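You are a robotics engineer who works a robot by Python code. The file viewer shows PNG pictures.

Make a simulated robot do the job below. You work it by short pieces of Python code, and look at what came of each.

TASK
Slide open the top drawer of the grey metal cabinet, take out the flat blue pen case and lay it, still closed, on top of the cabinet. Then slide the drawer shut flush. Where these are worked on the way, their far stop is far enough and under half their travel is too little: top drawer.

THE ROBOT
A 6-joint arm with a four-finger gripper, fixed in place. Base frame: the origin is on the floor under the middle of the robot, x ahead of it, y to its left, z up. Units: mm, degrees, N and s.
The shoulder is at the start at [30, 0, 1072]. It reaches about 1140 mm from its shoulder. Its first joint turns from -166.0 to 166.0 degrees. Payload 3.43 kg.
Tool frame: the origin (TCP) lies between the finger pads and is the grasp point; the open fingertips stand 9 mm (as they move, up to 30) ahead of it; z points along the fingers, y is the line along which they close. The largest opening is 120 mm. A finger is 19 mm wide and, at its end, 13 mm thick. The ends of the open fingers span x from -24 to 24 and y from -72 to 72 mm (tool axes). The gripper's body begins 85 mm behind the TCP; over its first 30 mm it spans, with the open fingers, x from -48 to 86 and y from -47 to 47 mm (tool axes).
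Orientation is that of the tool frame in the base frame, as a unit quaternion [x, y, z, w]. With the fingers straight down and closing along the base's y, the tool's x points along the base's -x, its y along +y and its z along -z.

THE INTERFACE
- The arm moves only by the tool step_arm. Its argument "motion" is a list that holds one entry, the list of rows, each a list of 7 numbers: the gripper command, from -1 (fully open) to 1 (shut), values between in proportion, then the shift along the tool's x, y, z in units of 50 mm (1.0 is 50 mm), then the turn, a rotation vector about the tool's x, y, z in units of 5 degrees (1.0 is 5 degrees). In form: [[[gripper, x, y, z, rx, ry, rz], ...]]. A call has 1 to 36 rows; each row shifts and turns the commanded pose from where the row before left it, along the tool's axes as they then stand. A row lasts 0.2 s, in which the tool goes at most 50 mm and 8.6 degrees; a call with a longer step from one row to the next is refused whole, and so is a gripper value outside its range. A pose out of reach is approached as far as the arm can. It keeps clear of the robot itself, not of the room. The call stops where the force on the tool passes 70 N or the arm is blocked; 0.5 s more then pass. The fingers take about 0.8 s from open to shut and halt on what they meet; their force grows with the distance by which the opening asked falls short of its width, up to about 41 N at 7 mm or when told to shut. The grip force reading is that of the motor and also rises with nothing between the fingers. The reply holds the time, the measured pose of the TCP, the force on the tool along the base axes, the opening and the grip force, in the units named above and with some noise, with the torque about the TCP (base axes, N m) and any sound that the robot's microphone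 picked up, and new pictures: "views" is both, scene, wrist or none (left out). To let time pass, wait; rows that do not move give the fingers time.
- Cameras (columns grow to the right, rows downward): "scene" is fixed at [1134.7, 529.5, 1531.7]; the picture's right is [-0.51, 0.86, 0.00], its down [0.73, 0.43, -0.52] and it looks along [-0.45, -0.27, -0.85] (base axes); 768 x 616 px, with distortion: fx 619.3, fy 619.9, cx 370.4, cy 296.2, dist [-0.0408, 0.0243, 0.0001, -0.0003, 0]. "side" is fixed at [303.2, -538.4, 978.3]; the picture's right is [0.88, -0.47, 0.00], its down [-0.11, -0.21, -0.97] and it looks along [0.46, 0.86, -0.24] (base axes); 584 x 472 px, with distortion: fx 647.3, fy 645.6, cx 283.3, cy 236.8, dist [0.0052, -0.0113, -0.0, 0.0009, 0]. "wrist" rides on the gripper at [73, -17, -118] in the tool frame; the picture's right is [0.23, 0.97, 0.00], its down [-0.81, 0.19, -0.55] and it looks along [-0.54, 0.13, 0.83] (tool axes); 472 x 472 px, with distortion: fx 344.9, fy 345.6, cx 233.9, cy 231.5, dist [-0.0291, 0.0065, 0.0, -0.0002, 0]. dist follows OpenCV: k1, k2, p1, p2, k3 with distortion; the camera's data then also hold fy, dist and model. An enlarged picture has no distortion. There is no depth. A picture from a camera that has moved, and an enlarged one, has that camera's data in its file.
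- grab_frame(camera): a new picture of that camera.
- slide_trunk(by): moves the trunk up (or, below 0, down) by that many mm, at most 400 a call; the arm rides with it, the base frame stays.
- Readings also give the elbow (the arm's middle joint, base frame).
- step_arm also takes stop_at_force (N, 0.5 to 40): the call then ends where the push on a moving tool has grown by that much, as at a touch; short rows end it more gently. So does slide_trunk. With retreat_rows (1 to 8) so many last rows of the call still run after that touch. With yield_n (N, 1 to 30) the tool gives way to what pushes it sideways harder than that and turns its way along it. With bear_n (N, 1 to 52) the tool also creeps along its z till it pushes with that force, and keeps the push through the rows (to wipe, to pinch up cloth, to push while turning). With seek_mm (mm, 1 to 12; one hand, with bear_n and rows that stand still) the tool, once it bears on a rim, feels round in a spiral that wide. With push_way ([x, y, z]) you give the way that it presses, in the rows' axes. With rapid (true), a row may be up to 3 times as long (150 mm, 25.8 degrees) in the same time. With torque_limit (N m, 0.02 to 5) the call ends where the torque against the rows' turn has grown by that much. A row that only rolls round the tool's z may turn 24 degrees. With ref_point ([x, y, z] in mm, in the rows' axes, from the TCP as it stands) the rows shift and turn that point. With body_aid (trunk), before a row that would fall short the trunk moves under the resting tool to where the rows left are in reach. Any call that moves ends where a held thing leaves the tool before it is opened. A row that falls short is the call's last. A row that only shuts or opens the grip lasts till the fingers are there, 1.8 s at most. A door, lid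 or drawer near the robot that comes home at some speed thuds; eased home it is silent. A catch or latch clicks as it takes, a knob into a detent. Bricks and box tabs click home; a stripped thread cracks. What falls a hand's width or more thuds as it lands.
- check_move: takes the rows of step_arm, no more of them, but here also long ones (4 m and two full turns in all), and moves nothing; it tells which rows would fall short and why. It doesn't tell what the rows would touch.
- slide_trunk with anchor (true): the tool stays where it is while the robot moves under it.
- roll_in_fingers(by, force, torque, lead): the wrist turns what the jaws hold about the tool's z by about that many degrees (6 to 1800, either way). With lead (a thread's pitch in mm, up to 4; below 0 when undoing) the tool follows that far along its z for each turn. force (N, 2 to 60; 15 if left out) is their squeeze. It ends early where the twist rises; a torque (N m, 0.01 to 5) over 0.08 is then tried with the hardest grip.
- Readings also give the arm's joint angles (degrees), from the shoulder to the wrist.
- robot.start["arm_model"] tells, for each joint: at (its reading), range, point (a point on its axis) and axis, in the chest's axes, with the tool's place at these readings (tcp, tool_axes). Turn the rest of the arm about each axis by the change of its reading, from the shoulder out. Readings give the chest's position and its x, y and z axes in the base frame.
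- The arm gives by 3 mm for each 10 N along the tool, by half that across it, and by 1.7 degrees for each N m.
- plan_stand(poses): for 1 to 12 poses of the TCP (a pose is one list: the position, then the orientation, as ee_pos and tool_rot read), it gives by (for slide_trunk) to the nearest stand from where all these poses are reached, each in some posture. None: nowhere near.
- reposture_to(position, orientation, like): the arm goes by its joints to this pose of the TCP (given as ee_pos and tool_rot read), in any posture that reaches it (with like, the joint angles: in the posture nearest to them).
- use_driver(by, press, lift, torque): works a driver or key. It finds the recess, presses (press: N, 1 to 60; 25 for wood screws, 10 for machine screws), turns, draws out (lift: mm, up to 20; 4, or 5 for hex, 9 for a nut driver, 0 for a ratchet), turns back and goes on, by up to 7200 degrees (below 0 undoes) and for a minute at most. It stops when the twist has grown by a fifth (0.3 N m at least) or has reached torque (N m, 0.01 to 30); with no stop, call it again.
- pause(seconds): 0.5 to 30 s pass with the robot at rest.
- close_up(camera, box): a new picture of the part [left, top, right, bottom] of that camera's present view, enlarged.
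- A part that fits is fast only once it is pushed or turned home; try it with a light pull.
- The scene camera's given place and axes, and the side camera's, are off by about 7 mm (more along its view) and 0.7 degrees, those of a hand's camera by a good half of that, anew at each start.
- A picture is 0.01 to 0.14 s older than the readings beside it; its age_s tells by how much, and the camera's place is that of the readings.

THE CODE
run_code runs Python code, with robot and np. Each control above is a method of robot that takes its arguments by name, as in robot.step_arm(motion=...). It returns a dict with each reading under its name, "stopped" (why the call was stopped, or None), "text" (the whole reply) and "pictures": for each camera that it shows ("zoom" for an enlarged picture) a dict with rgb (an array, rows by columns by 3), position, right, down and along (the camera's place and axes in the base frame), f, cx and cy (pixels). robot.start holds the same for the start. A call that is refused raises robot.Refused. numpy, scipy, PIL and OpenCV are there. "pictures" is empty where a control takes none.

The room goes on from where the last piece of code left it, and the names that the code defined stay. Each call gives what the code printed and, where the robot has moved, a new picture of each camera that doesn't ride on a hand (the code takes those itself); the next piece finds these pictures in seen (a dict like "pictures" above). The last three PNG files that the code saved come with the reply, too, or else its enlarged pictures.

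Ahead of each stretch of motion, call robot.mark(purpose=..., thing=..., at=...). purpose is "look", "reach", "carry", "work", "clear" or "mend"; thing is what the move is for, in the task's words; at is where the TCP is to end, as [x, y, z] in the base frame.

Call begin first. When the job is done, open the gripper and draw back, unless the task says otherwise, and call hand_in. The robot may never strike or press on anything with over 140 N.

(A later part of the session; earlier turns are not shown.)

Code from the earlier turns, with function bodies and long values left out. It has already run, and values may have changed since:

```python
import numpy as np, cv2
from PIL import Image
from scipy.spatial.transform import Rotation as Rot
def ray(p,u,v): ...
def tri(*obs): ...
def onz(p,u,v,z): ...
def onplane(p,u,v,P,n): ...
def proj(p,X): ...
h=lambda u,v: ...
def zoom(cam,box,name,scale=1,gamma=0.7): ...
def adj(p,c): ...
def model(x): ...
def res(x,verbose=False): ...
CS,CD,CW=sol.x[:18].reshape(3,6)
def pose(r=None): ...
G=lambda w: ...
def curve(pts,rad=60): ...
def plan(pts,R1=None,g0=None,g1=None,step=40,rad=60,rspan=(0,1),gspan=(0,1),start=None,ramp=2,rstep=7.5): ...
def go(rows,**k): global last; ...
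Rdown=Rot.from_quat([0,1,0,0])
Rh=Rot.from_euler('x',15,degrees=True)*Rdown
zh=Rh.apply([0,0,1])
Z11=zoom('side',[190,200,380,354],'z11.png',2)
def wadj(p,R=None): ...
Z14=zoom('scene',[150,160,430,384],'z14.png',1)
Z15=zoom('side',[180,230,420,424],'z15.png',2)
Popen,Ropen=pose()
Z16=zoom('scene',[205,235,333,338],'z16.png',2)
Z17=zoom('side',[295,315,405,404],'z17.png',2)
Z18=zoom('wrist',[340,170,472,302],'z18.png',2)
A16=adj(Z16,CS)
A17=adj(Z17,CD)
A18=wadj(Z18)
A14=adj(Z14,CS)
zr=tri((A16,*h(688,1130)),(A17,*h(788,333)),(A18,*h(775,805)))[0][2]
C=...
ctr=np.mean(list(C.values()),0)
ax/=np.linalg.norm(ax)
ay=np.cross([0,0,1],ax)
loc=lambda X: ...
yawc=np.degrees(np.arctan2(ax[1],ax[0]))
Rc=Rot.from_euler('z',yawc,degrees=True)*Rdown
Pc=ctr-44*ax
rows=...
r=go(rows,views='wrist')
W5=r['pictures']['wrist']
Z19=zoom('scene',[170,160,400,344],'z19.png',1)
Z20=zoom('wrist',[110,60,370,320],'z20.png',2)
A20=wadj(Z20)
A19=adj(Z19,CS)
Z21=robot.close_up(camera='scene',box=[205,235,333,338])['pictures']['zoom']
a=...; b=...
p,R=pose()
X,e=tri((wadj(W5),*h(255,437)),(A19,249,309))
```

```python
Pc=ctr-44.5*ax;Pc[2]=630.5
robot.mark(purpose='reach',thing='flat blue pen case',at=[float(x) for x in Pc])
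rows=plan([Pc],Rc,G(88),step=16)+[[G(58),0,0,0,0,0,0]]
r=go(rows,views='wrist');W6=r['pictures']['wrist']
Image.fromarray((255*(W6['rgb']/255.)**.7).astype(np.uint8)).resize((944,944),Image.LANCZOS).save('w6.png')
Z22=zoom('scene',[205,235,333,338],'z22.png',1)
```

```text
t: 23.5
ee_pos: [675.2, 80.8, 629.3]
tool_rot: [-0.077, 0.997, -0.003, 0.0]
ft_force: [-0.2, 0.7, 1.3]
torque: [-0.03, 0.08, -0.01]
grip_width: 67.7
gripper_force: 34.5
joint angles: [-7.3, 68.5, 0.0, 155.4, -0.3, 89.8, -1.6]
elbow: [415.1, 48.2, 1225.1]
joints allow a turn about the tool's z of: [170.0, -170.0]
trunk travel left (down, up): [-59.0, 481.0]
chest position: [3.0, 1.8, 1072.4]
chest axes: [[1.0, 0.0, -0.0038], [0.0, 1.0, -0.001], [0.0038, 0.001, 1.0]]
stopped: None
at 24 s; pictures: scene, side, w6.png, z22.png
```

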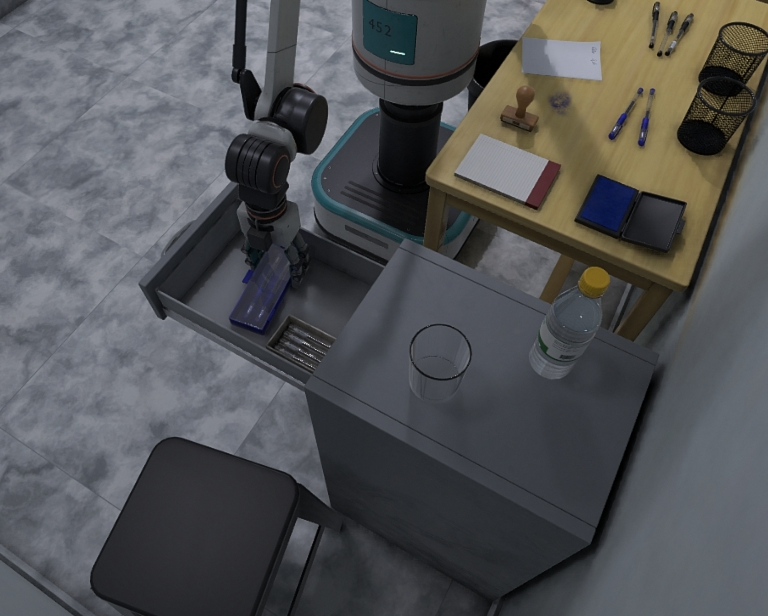

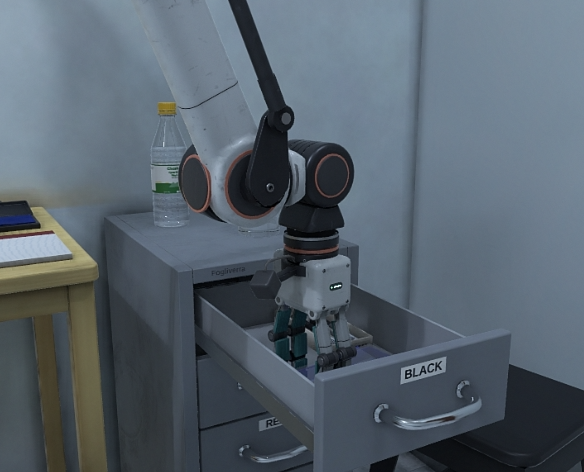

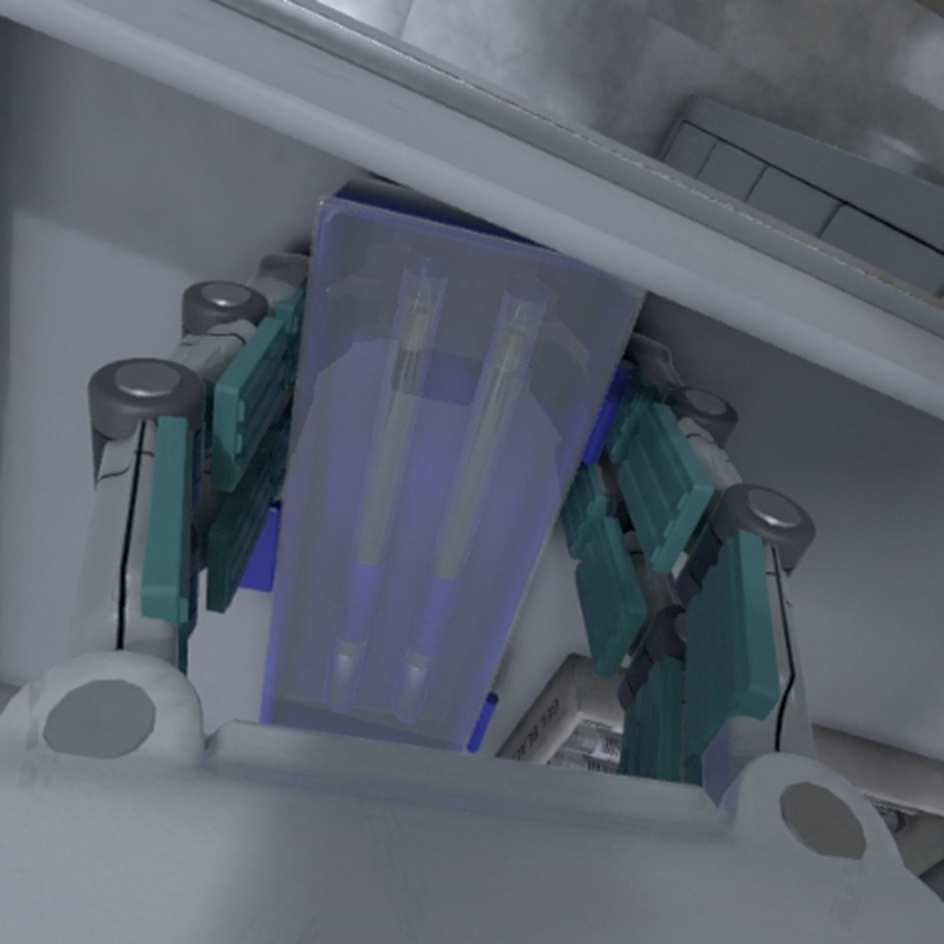

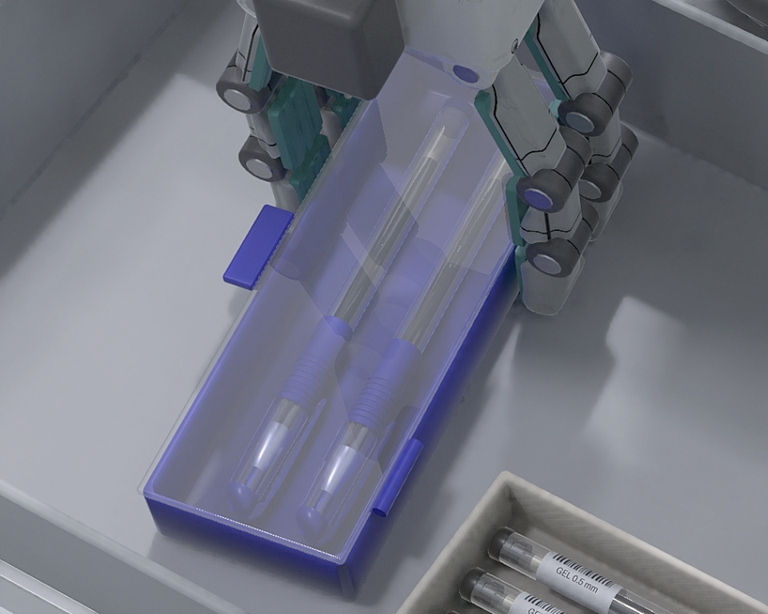

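```python
Ppick,Rpick=pose()
off=Rpick.inv().apply(np.r_[ctr[:2],Ppick[2]]-Ppick)
Pplace=np.array([688,333,Ppick[2]+(718.5-598)])-Rdown.apply(off);print(off,Pplace)
robot.mark(purpose='carry',thing='flat blue pen case',at=[float(x) for x in Pplace])
rows=plan([Ppick+[3,0,65]],None,G(58),step=20)
r=go(rows,views='wrist');W7=r['pictures']['wrist']
Image.fromarray((255*(W7['rgb']/255.)**.7).astype(np.uint8)).resize((944,944),Image.LANCZOS).save('w7.png')
Z23=zoom('side',[220,240,420,402],'z23.png',2)
```

```text
[-45.4   0.4  -0. ] [642.6 332.6 749.8]
t: 25.1
ee_pos: [677.1, 81.0, 692.9]
tool_rot: [-0.077, 0.997, -0.003, 0.0]
ft_force: [0.4, 0.4, -1.1]
torque: [0.0, 0.02, 0.01]
grip_width: 67.7
gripper_force: 34.4
joint angles: [-7.2, 60.7, 0.0, 151.0, -0.3, 89.8, -1.6]
elbow: [393.0, 45.8, 1276.4]
joints allow a turn about the tool's z of: [170.0, -170.0]
trunk travel left (down, up): [-59.0, 481.0]
chest position: [3.0, 1.8, 1072.4]
chest axes: [[1.0, 0.0, -0.0038], [0.0, 1.0, -0.001], [0.0038, 0.001, 1.0]]
stopped: None
at 25 s; pictures: scene, side, w7.png, z23.png
```

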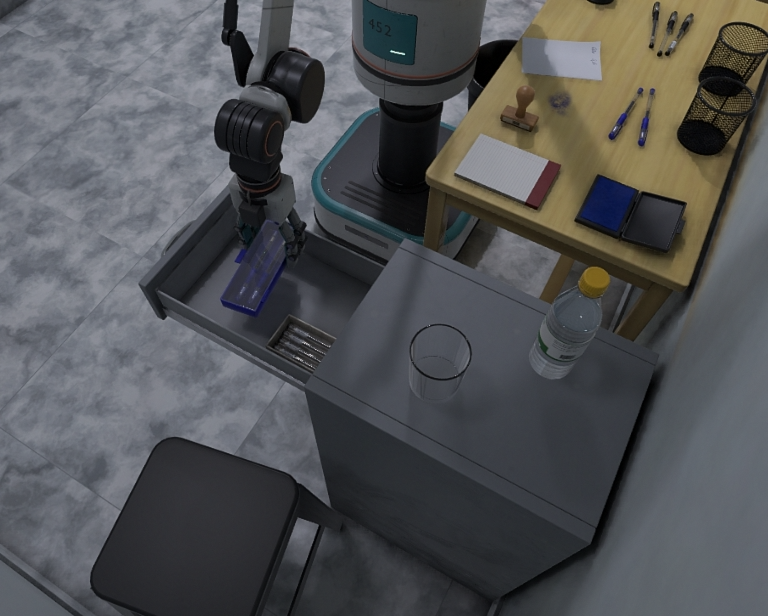

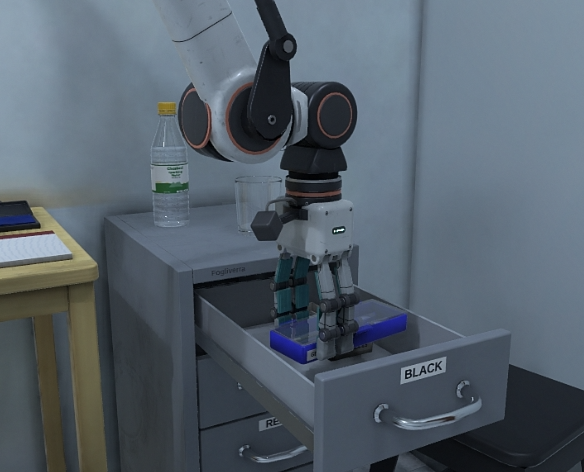

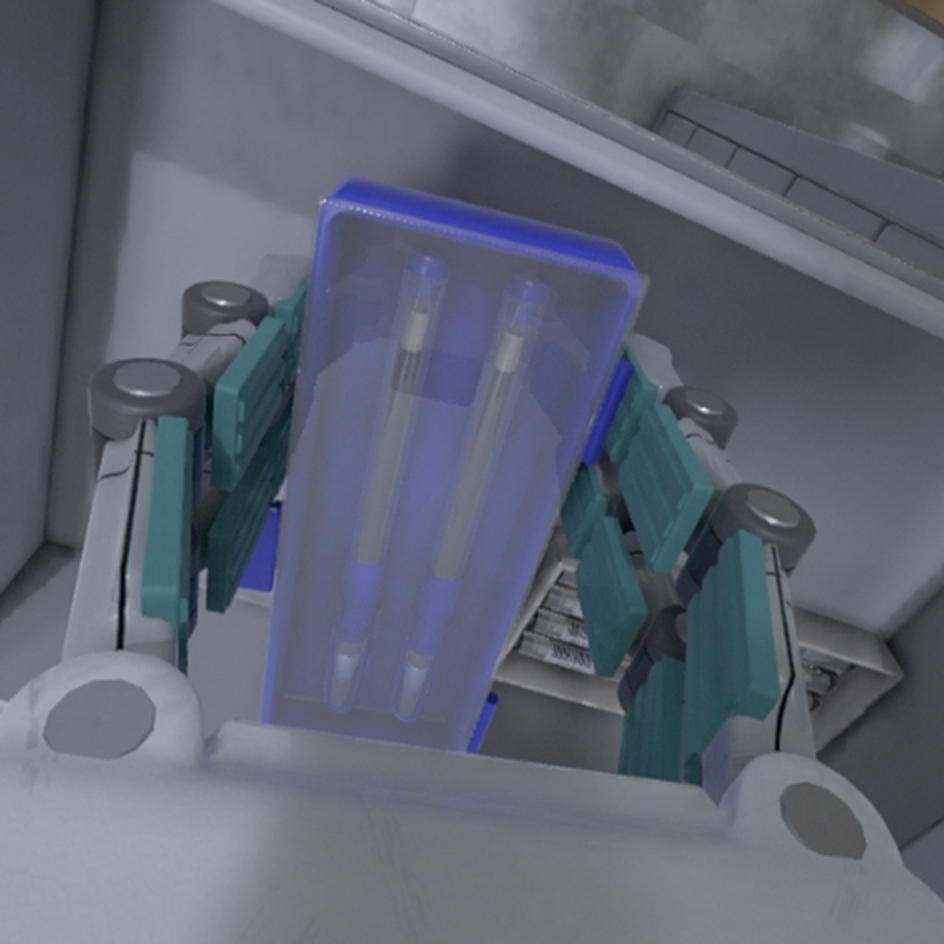

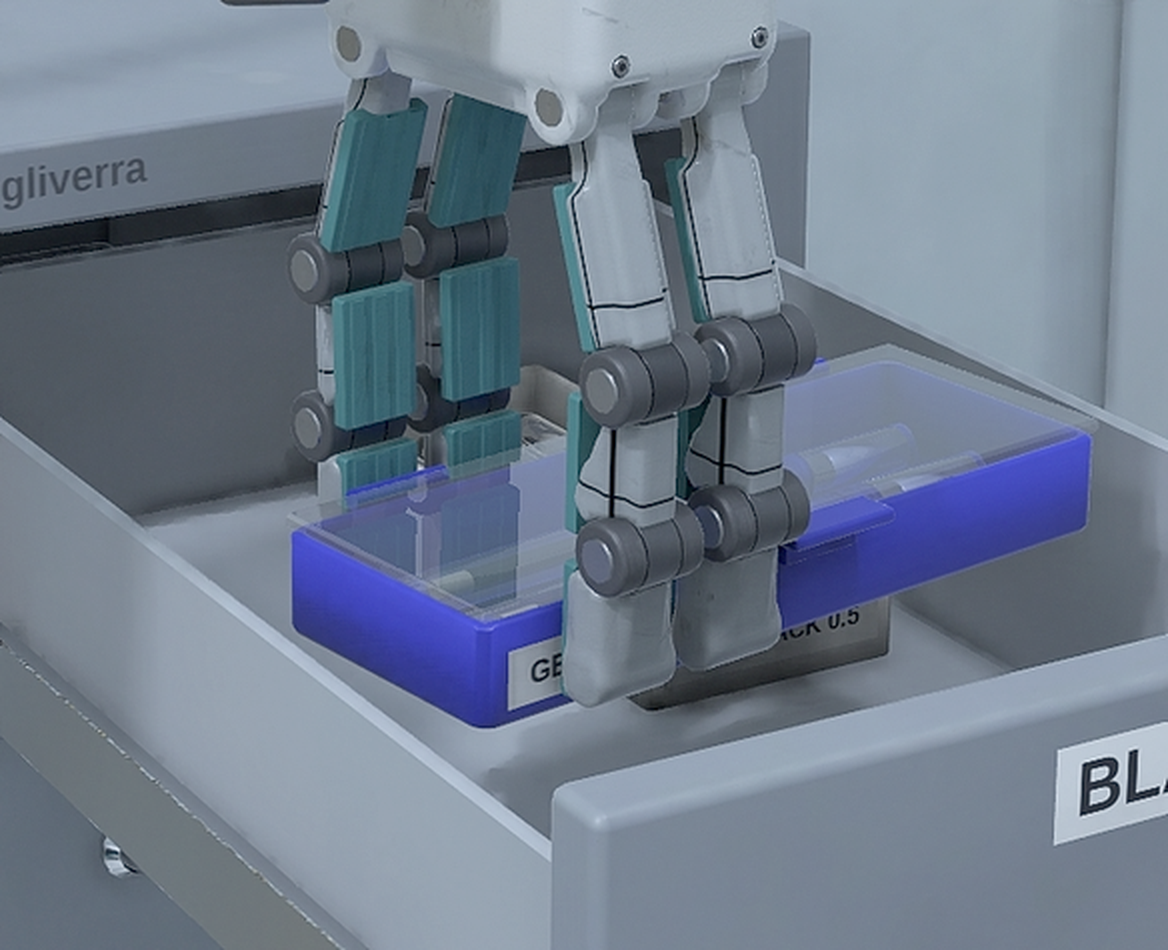

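```python
p,R=pose()
Rplace=Rot.from_euler('z',-yawc,degrees=True)*Rpick
Pplace=np.array([644.,333,749.8])
robot.mark(purpose='carry',thing='flat blue pen case',at=[float(x) for x in Pplace])
rows=plan([[p[0],p[1]+35,792],[Pplace[0],Pplace[1],792],Pplace+[0,0,10]],Rplace,G(58),step=32,rad=[70,28],rspan=(.2,.8),ramp=3)
print(plan.trace,robot.check_move(motion=[rows])['text'])
r=go(rows)
p,R=pose()
if r['stopped'] is None and abs(r['grip_width']-67.7)<2 and np.linalg.norm(p[:2]-Pplace[:2])<6:
    d=R.inv().apply([0,0,-1])
    rows=[[G(58)]+[float(x) for x in d*2/50]+[0,0,0] for i in range(9)]
    r=go(rows,stop_at_force=3,views='wrist');W8=r['pictures']['wrist']
    Image.fromarray((255*(W8['rgb']/255.)**.7).astype(np.uint8)).resize((944,944),Image.LANCZOS).save('w8.png')
Z24=zoom('side',[140,160,310,298],'z24.png',2)
Z25=zoom('scene',[290,210,520,394],'z25.png',1)
```

```text
[[677.1  83.5 700. ]
 [677.1  88.5 714.1]
 [677.   96.3 735.1]
 [676.1 111.7 760.7]
 [673.7 134.3 779.8]
 [670.  162.1 789.9]
 [665.6 191.6 792. ]
 [661.1 221.2 792. ]
 [656.5 250.8 792. ]
 [652.  280.4 792. ]
 [647.5 310.  791.8]
 [644.6 328.8 781.5]
 [644.  332.9 767.3]
 [644.  333.  759.8]] every row is in reach
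t: 28.2
ee_pos: [642.3, 332.5, 762.1]
tool_rot: [-0.002, 1.0, -0.001, 0.002]
ft_force: [0.2, 0.4, -0.6]
torque: [-0.04, 0.02, 0.02]
grip_width: 67.7
gripper_force: 34.5
joint angles: [-28.5, 56.2, 0.0, 140.1, -0.2, 89.5, 28.3]
elbow: [336.4, 165.7, 1301.3]
joints allow a turn about the tool's z of: [140.0, -200.0]
trunk travel left (down, up): [-59.0, 481.0]
chest position: [4.6, 1.9, 1072.6]
chest axes: [[1.0, 0.0001, -0.0036], [-0.0001, 1.0, -0.0023], [0.0036, 0.0023, 1.0]]
stopped: None
t: 30.1
ee_pos: [644.5, 333.2, 751.0]
tool_rot: [-0.002, 1.0, -0.001, 0.002]
ft_force: [0.0, 0.6, -0.1]
torque: [-0.03, 0.06, -0.03]
grip_width: 67.7
gripper_force: 34.9
joint angles: [-28.6, 57.6, 0.0, 140.8, -0.2, 89.6, 28.3]
elbow: [338.1, 168.1, 1297.9]
joints allow a turn about the tool's z of: [140.0, -200.0]
trunk travel left (down, up): [-59.0, 481.0]
chest position: [4.5, 1.9, 1072.6]
chest axes: [[1.0, 0.0, -0.0036], [0.0, 1.0, -0.0023], [0.0036, 0.0023, 1.0]]
stopped in row 7: the force on the tool changed by as much as was asked; the commanded pose now lies on the row's line, as far along as the tool got
stopped: stopped in row 7: the force on the tool changed by as much as was asked; the commanded pose now lies on the row's line, as far along as the tool got
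at 30 s; pictures: scene, side, w8.png, z24.png, z25.png
```

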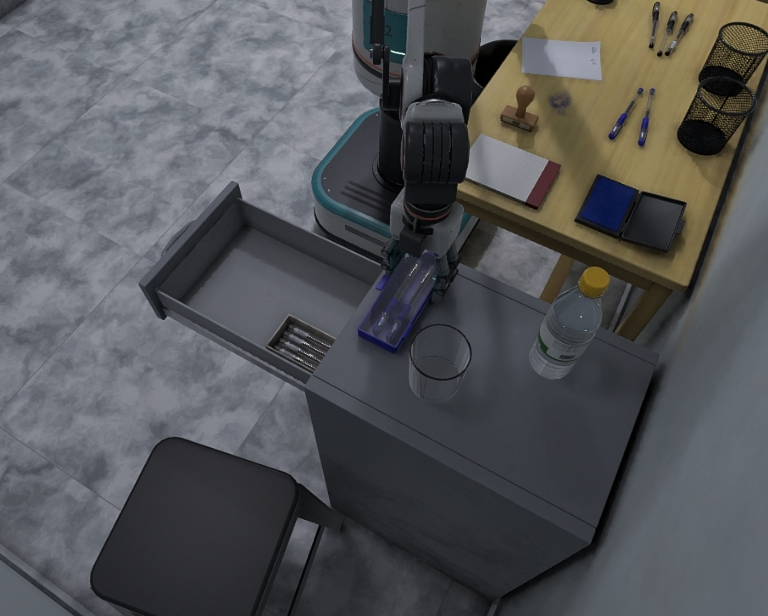

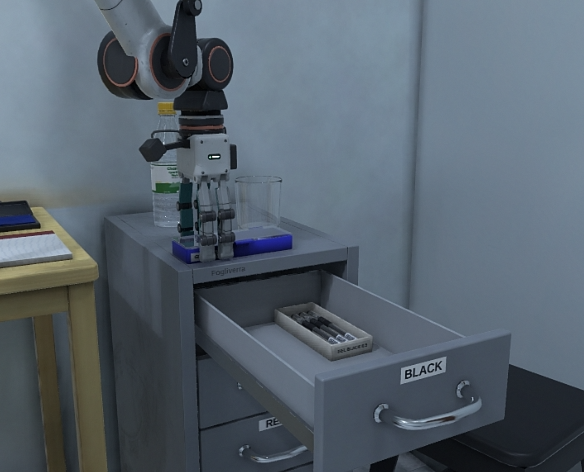

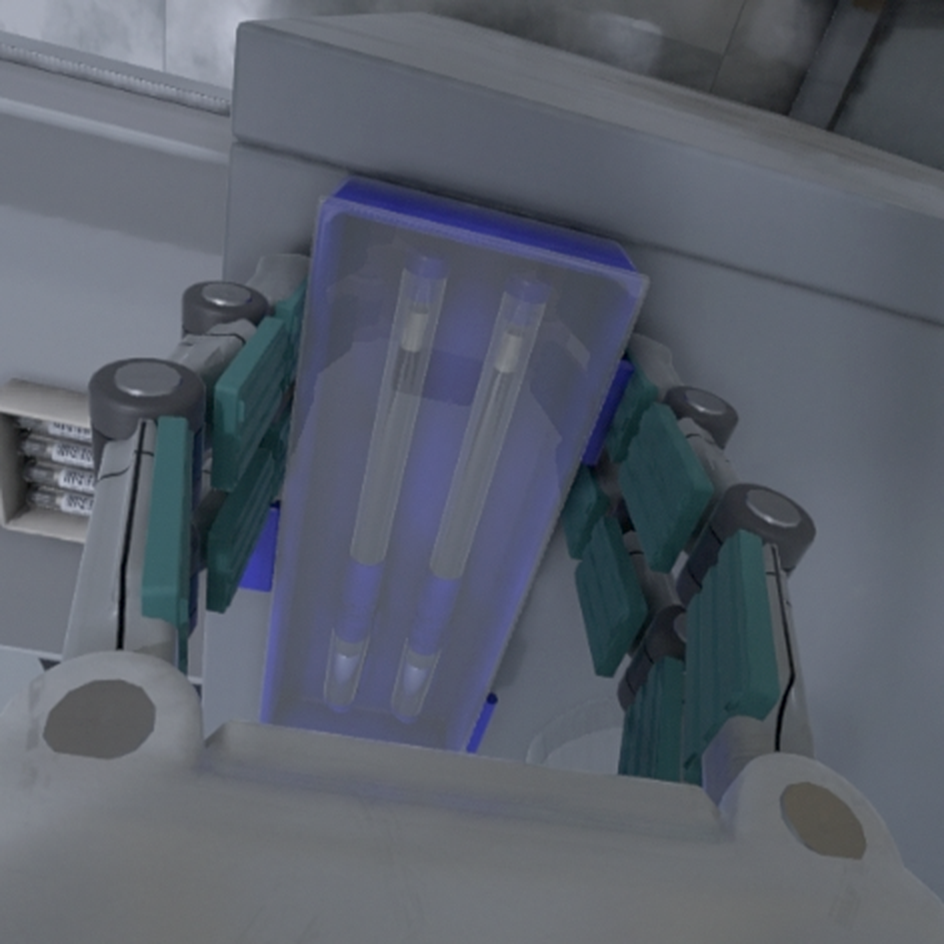

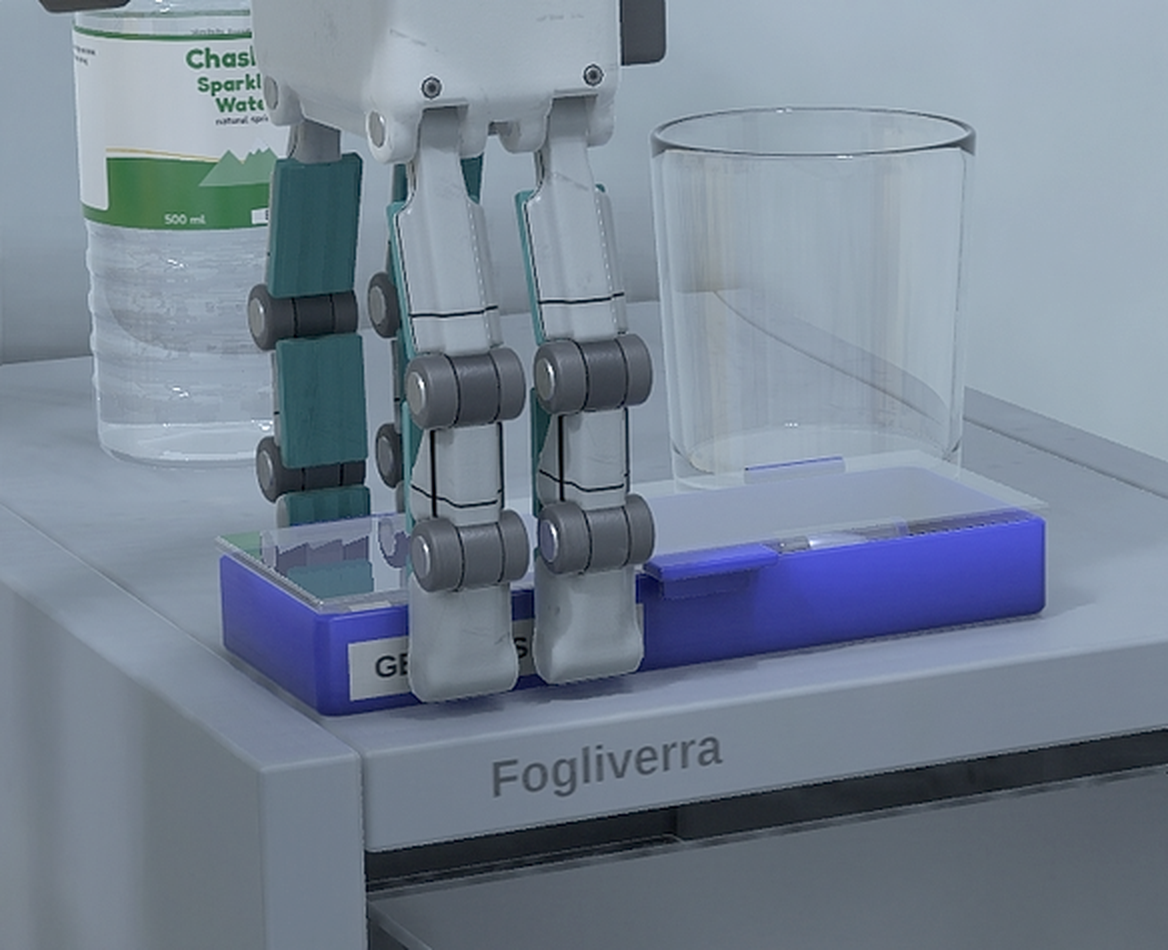

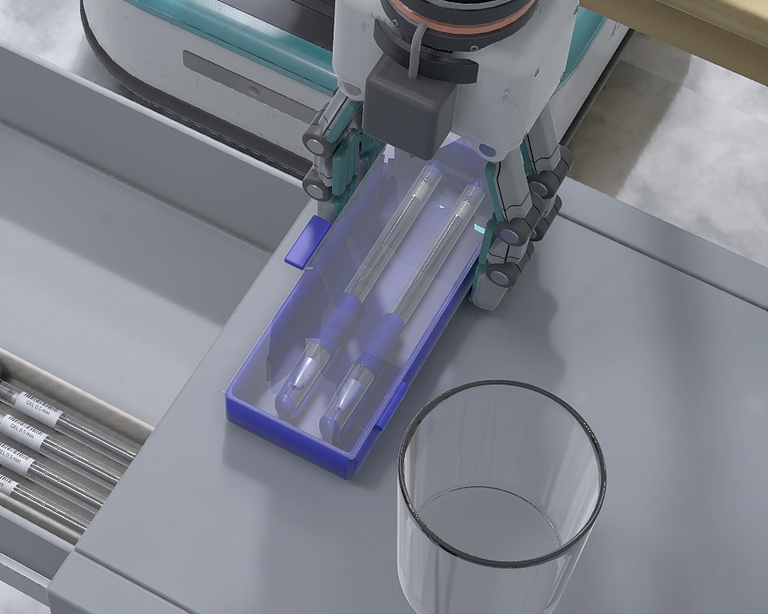

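```python
p,R=pose()
robot.mark(purpose='clear',thing='flat blue pen case',at=[float(x) for x in p])
r=go([[G(88),0,0,0,0,0,0]])
p,R=pose()
Rh2=Rot.from_euler('z',1.2,degrees=True)*Rh
Pg2=np.array([731.3,-99.0,657.0])
robot.mark(purpose='reach',thing='top drawer handle',at=[float(x) for x in Pg2])
rows=plan([[p[0],p[1],808],[731,-114,785],Pg2-50*zh],Rh2,G(88),G(30),step=40,rad=[28,50],rspan=(.2,.85),gspan=(.3,.75),ramp=3)
print(plan.trace,robot.check_move(motion=[rows])['text'])
r=go(rows,views='wrist');W9=r['pictures']['wrist']
Image.fromarray((255*(W9['rgb']/255.)**.7).astype(np.uint8)).resize((944,944),Image.LANCZOS).save('w9.png')
Z26=zoom('side',[140,160,310,298],'z26.png',2)
```

```text
t: 30.6
ee_pos: [644.4, 333.5, 751.3]
tool_rot: [-0.002, 1.0, -0.001, 0.001]
ft_force: [0.2, -0.4, 0.8]
mean force: [0.02, -0.03, -0.15]
torque: [0.03, 0.01, -0.01]
grip_width: 87.2
gripper_force: 0.1
joint angles: [-28.6, 57.6, 0.0, 140.7, -0.3, 89.7, 28.3]
elbow: [338.1, 168.1, 1297.9]
joints allow a turn about the tool's z of: [140.0, -200.0]
trunk travel left (down, up): [-59.0, 481.0]
chest position: [4.5, 1.9, 1072.6]
chest axes: [[1.0, 0.0, -0.0035], [0.0, 1.0, -0.0023], [0.0035, 0.0023, 1.0]]
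stopped: None
[[ 644.4  333.5  760.7]
 [ 644.4  333.5  779.5]
 [ 646.5  322.5  803.7]
 [ 653.6  286.1  805.6]
 [ 660.7  249.2  803.7]
 [ 667.8  212.4  801.8]
 [ 675.   175.6  799.9]
 [ 682.1  138.8  798. ]
 [ 689.2  101.9  796.1]
 [ 696.3   65.1  794.2]
 [ 703.5   28.3  792.3]
 [ 710.6   -8.5  790.4]
 [ 717.7  -45.3  788.5]
 [ 724.8  -81.9  784.8]
 [ 730.2 -108.8  761.1]
 [ 731.2 -112.7  733.5]
 [ 731.3 -112.2  714.7]
 [ 731.3 -111.9  705.3]] every row is in reach
t: 35.4
ee_pos: [729.9, -110.5, 705.7]
tool_rot: [-0.009, 0.992, 0.13, -0.002]
ft_force: [-0.4, 0.8, 0.1]
torque: [-0.02, 0.01, 0.02]
grip_width: 30.4
gripper_force: 0.0
joint angles: [14.0, 65.6, 0.0, 141.4, 14.6, 93.6, -14.7]
elbow: [394.5, -91.8, 1240.4]
joints allow a turn about the tool's z of: [180.0, -150.0]
trunk travel left (down, up): [-59.0, 481.0]
chest position: [4.1, 0.4, 1071.4]
chest axes: [[1.0, 0.0, -0.0041], [0.0, 1.0, 0.0003], [0.0041, -0.0003, 1.0]]
stopped: None
at 35 s; pictures: scene, side, w9.png, z26.png
```

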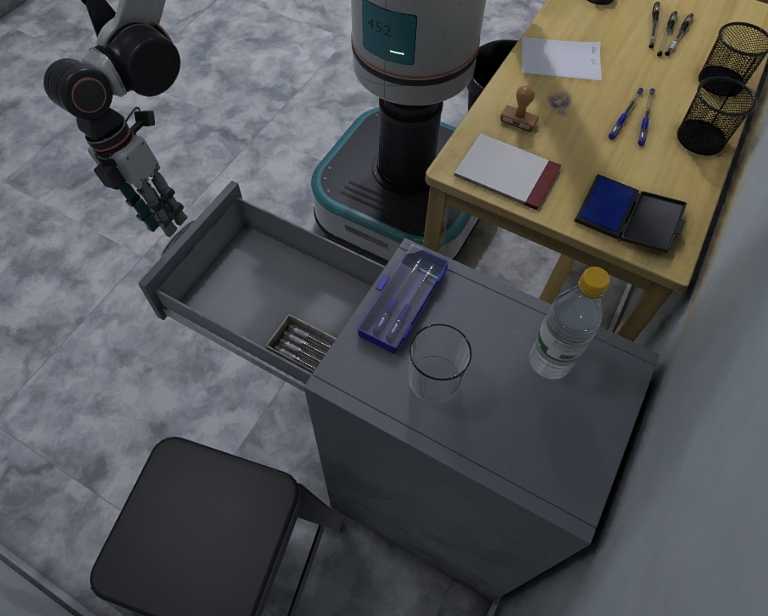

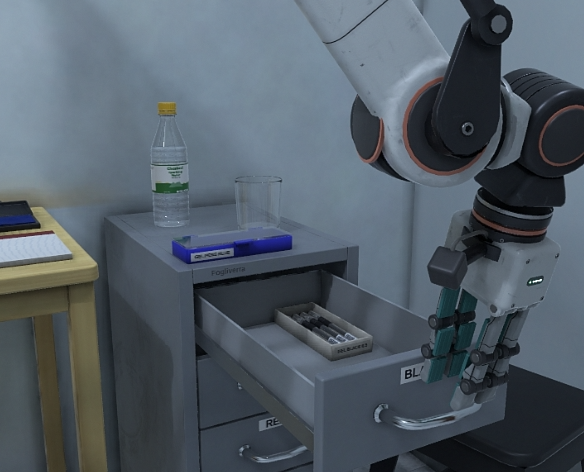

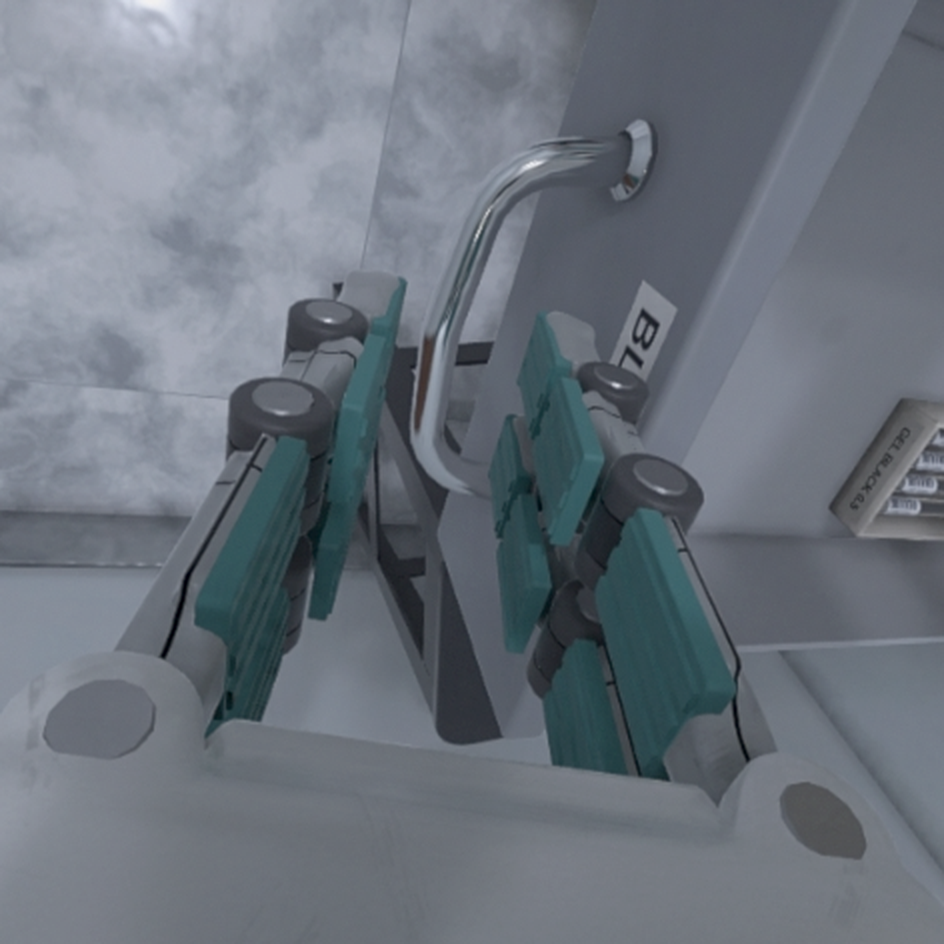

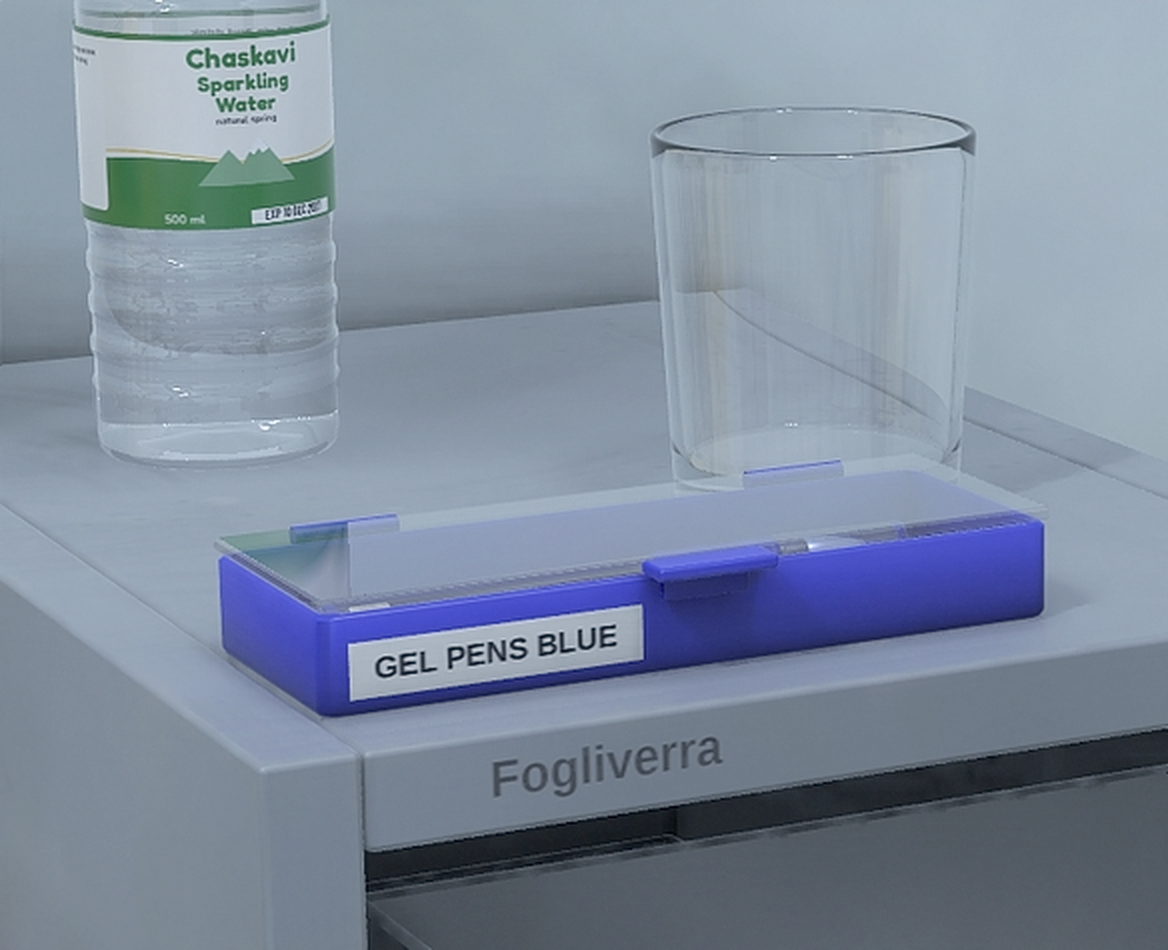

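```python
robot.mark(purpose='reach',thing='top drawer handle',at=[float(x) for x in Pg2])
r=go(plan([Pg2],Rh2,G(30),step=16)+[[1,0,0,0,0,0,0]])
assert r['stopped'] is None and 9<r['grip_width']<17
robot.mark(purpose='work',thing='top drawer',at=[730.5,234.5,656.])
p,R=pose()
r=go(plan([[p[0]-0.8,218,p[2]-0.8]],None,1,step=20,ramp=3),yield_n=6)
if r['stopped'] is None:
    p,R=pose();d=R.inv().apply([0,1,0])
    n=int(np.ceil((241-p[1])/2.5))
    r=go([[1.]+[float(x) for x in d*2.5/50]+[0,0,0] for i in range(n)],stop_at_force=9,views='wrist')
    Image.fromarray((255*(r['pictures']['wrist']['rgb']/255.)**.7).astype(np.uint8)).resize((944,944),Image.LANCZOS).save('w10.png')
Z27=zoom('side',[190,200,380,354],'z27.png',2)
```

```text
t: 37.3
ee_pos: [731.6, -101.9, 657.2]
tool_rot: [-0.012, 0.991, 0.131, -0.001]
ft_force: [0.1, 1.0, 0.1]
torque: [0.06, 0.05, 0.21]
grip_width: 13.3
gripper_force: 41.1
joint angles: [13.2, 71.1, 0.0, 144.3, 14.7, 93.5, -14.1]
elbow: [411.7, -89.5, 1206.0]
joints allow a turn about the tool's z of: [180.0, -150.0]
trunk travel left (down, up): [-59.0, 481.0]
chest position: [4.1, 0.6, 1071.4]
chest axes: [[1.0, 0.0001, -0.004], [-0.0001, 1.0, 0.0001], [0.004, -0.0001, 1.0]]
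stopped: None
t: 41.6
ee_pos: [731.0, 220.0, 657.9]
tool_rot: [-0.012, 0.991, 0.13, -0.001]
ft_force: [0.8, -1.5, 2.2]
torque: [0.02, -0.02, 0.18]
grip_width: 13.3
gripper_force: 41.2
joint angles: [-12.6, 70.9, 0.0, 144.5, 14.7, 86.8, 10.7]
elbow: [413.7, 86.3, 1208.1]
joints allow a turn about the tool's z of: [160.0, -180.0]
trunk travel left (down, up): [-59.0, 481.0]
chest position: [4.7, 0.8, 1071.5]
chest axes: [[1.0, 0.0001, -0.0041], [-0.0001, 1.0, -0.0013], [0.0041, 0.0013, 1.0]]
stopped: None
t: 43.9
ee_pos: [730.6, 234.1, 656.8]
tool_rot: [-0.014, 0.991, 0.13, -0.001]
ft_force: [2.0, -3.1, 2.1]
torque: [0.03, -0.06, 0.03]
grip_width: 13.3
gripper_force: 40.5
joint angles: [-13.7, 71.2, 0.0, 144.1, 14.5, 86.5, 11.7]
elbow: [413.0, 93.0, 1207.2]
joints allow a turn about the tool's z of: [160.0, -180.0]
trunk travel left (down, up): [-59.0, 481.0]
chest position: [4.6, 0.7, 1071.5]
chest axes: [[1.0, 0.0002, -0.004], [-0.0002, 1.0, -0.0012], [0.004, 0.0012, 1.0]]
heard: click
stopped in row 9: the force on the tool changed by as much as was asked; the commanded pose now lies on the row's line, as far along as the tool got
stopped: stopped in row 9: the force on the tool changed by as much as was asked; the commanded pose now lies on the row's line, as far along as the tool got
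at 44 s; pictures: scene, side, w10.png, z27.png
```

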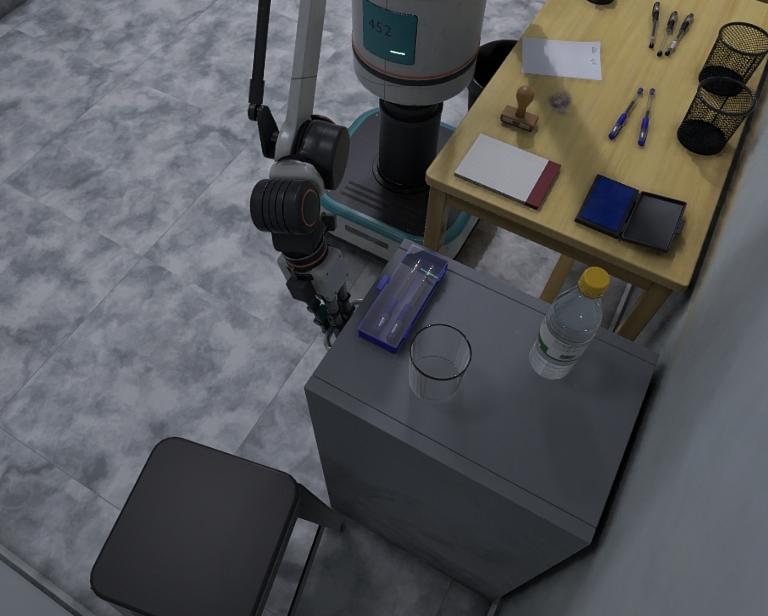

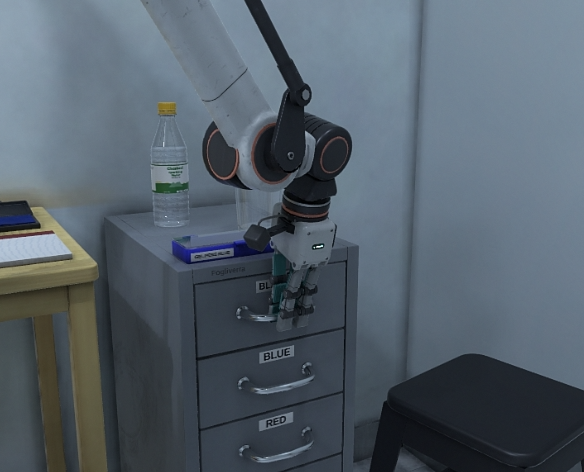

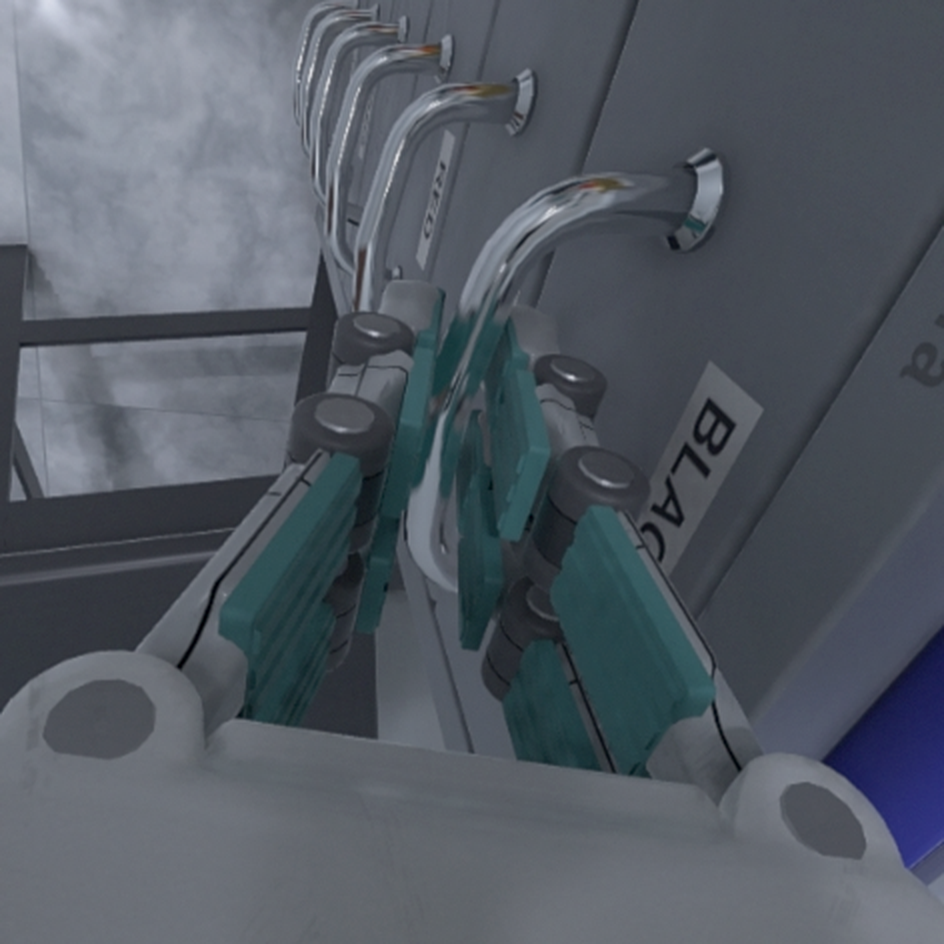

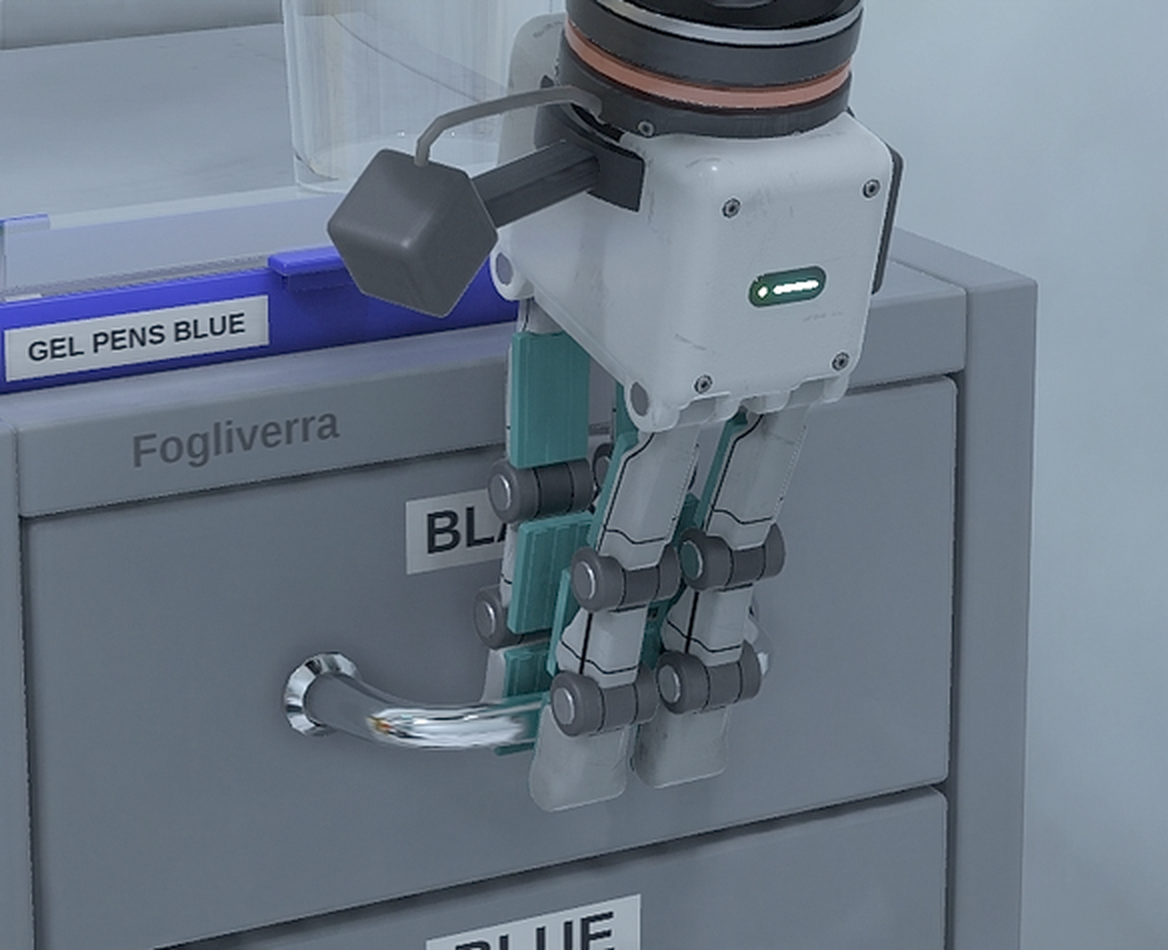

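```python
Pend=[720.,140.,830.]
robot.mark(purpose='clear',thing='top drawer handle',at=Pend)
r=go([[G(30),0,0,0,0,0,0]])
p,R=pose()
r=go(plan([p-80*zh,Pend],None,G(30),-1,step=32,rad=40,gspan=(.5,1),ramp=3))
Z28=zoom('side',[190,200,380,354],'z28.png',2)
Z29=zoom('scene',[290,210,520,394],'z29.png',1)
Z30=zoom('side',[165,200,305,313],'z30.png',2)
g=lambda Z,b:cv2.cvtColor(Z['rgb'],cv2.COLOR_RGB2GRAY).astype(np.float32)[b[1]:b[3],b[0]:b[2]].copy()
b=(130,318,258,382);print('handle shift px',cv2.phaseCorrelate(g(Z11,b),g(Z28,b)))
```

```text
t: 45.6
ee_pos: [730.9, 232.4, 656.4]
tool_rot: [-0.014, 0.992, 0.129, -0.002]
ft_force: [-0.3, 0.4, 0.1]
mean force: [0.09, -0.34, -0.28]
torque: [-0.01, -0.02, -0.01]
grip_width: 29.7
gripper_force: 0.1
joint angles: [-13.6, 71.2, 0.0, 144.0, 14.5, 86.6, 11.6]
elbow: [413.0, 93.0, 1207.2]
joints allow a turn about the tool's z of: [160.0, -180.0]
trunk travel left (down, up): [-59.0, 481.0]
chest position: [4.7, 1.1, 1071.5]
chest axes: [[1.0, 0.0, -0.0041], [0.0, 1.0, -0.0015], [0.0041, 0.0015, 1.0]]
stopped: None
t: 48.0
ee_pos: [717.9, 140.6, 829.3]
tool_rot: [-0.012, 0.991, 0.132, 0.0]
ft_force: [0.2, 0.4, 0.2]
torque: [-0.01, -0.02, 0.02]
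grip_width: 120.0
gripper_force: 0.0
joint angles: [-6.3, 50.0, 0.0, 135.3, 15.2, 88.3, 4.8]
elbow: [344.0, 33.9, 1341.6]
joints allow a turn about the tool's z of: [160.0, -170.0]
trunk travel left (down, up): [-59.0, 481.0]
chest position: [4.4, 0.5, 1071.5]
chest axes: [[1.0, 0.0, -0.0038], [0.0, 1.0, -0.001], [0.0038, 0.001, 1.0]]
stopped: None
handle shift px ((-0.11900593750094401, -0.01426292438300436), 0.7948378510773182)
at 48 s; pictures: scene, side, z28.png, z29.png, z30.png
```

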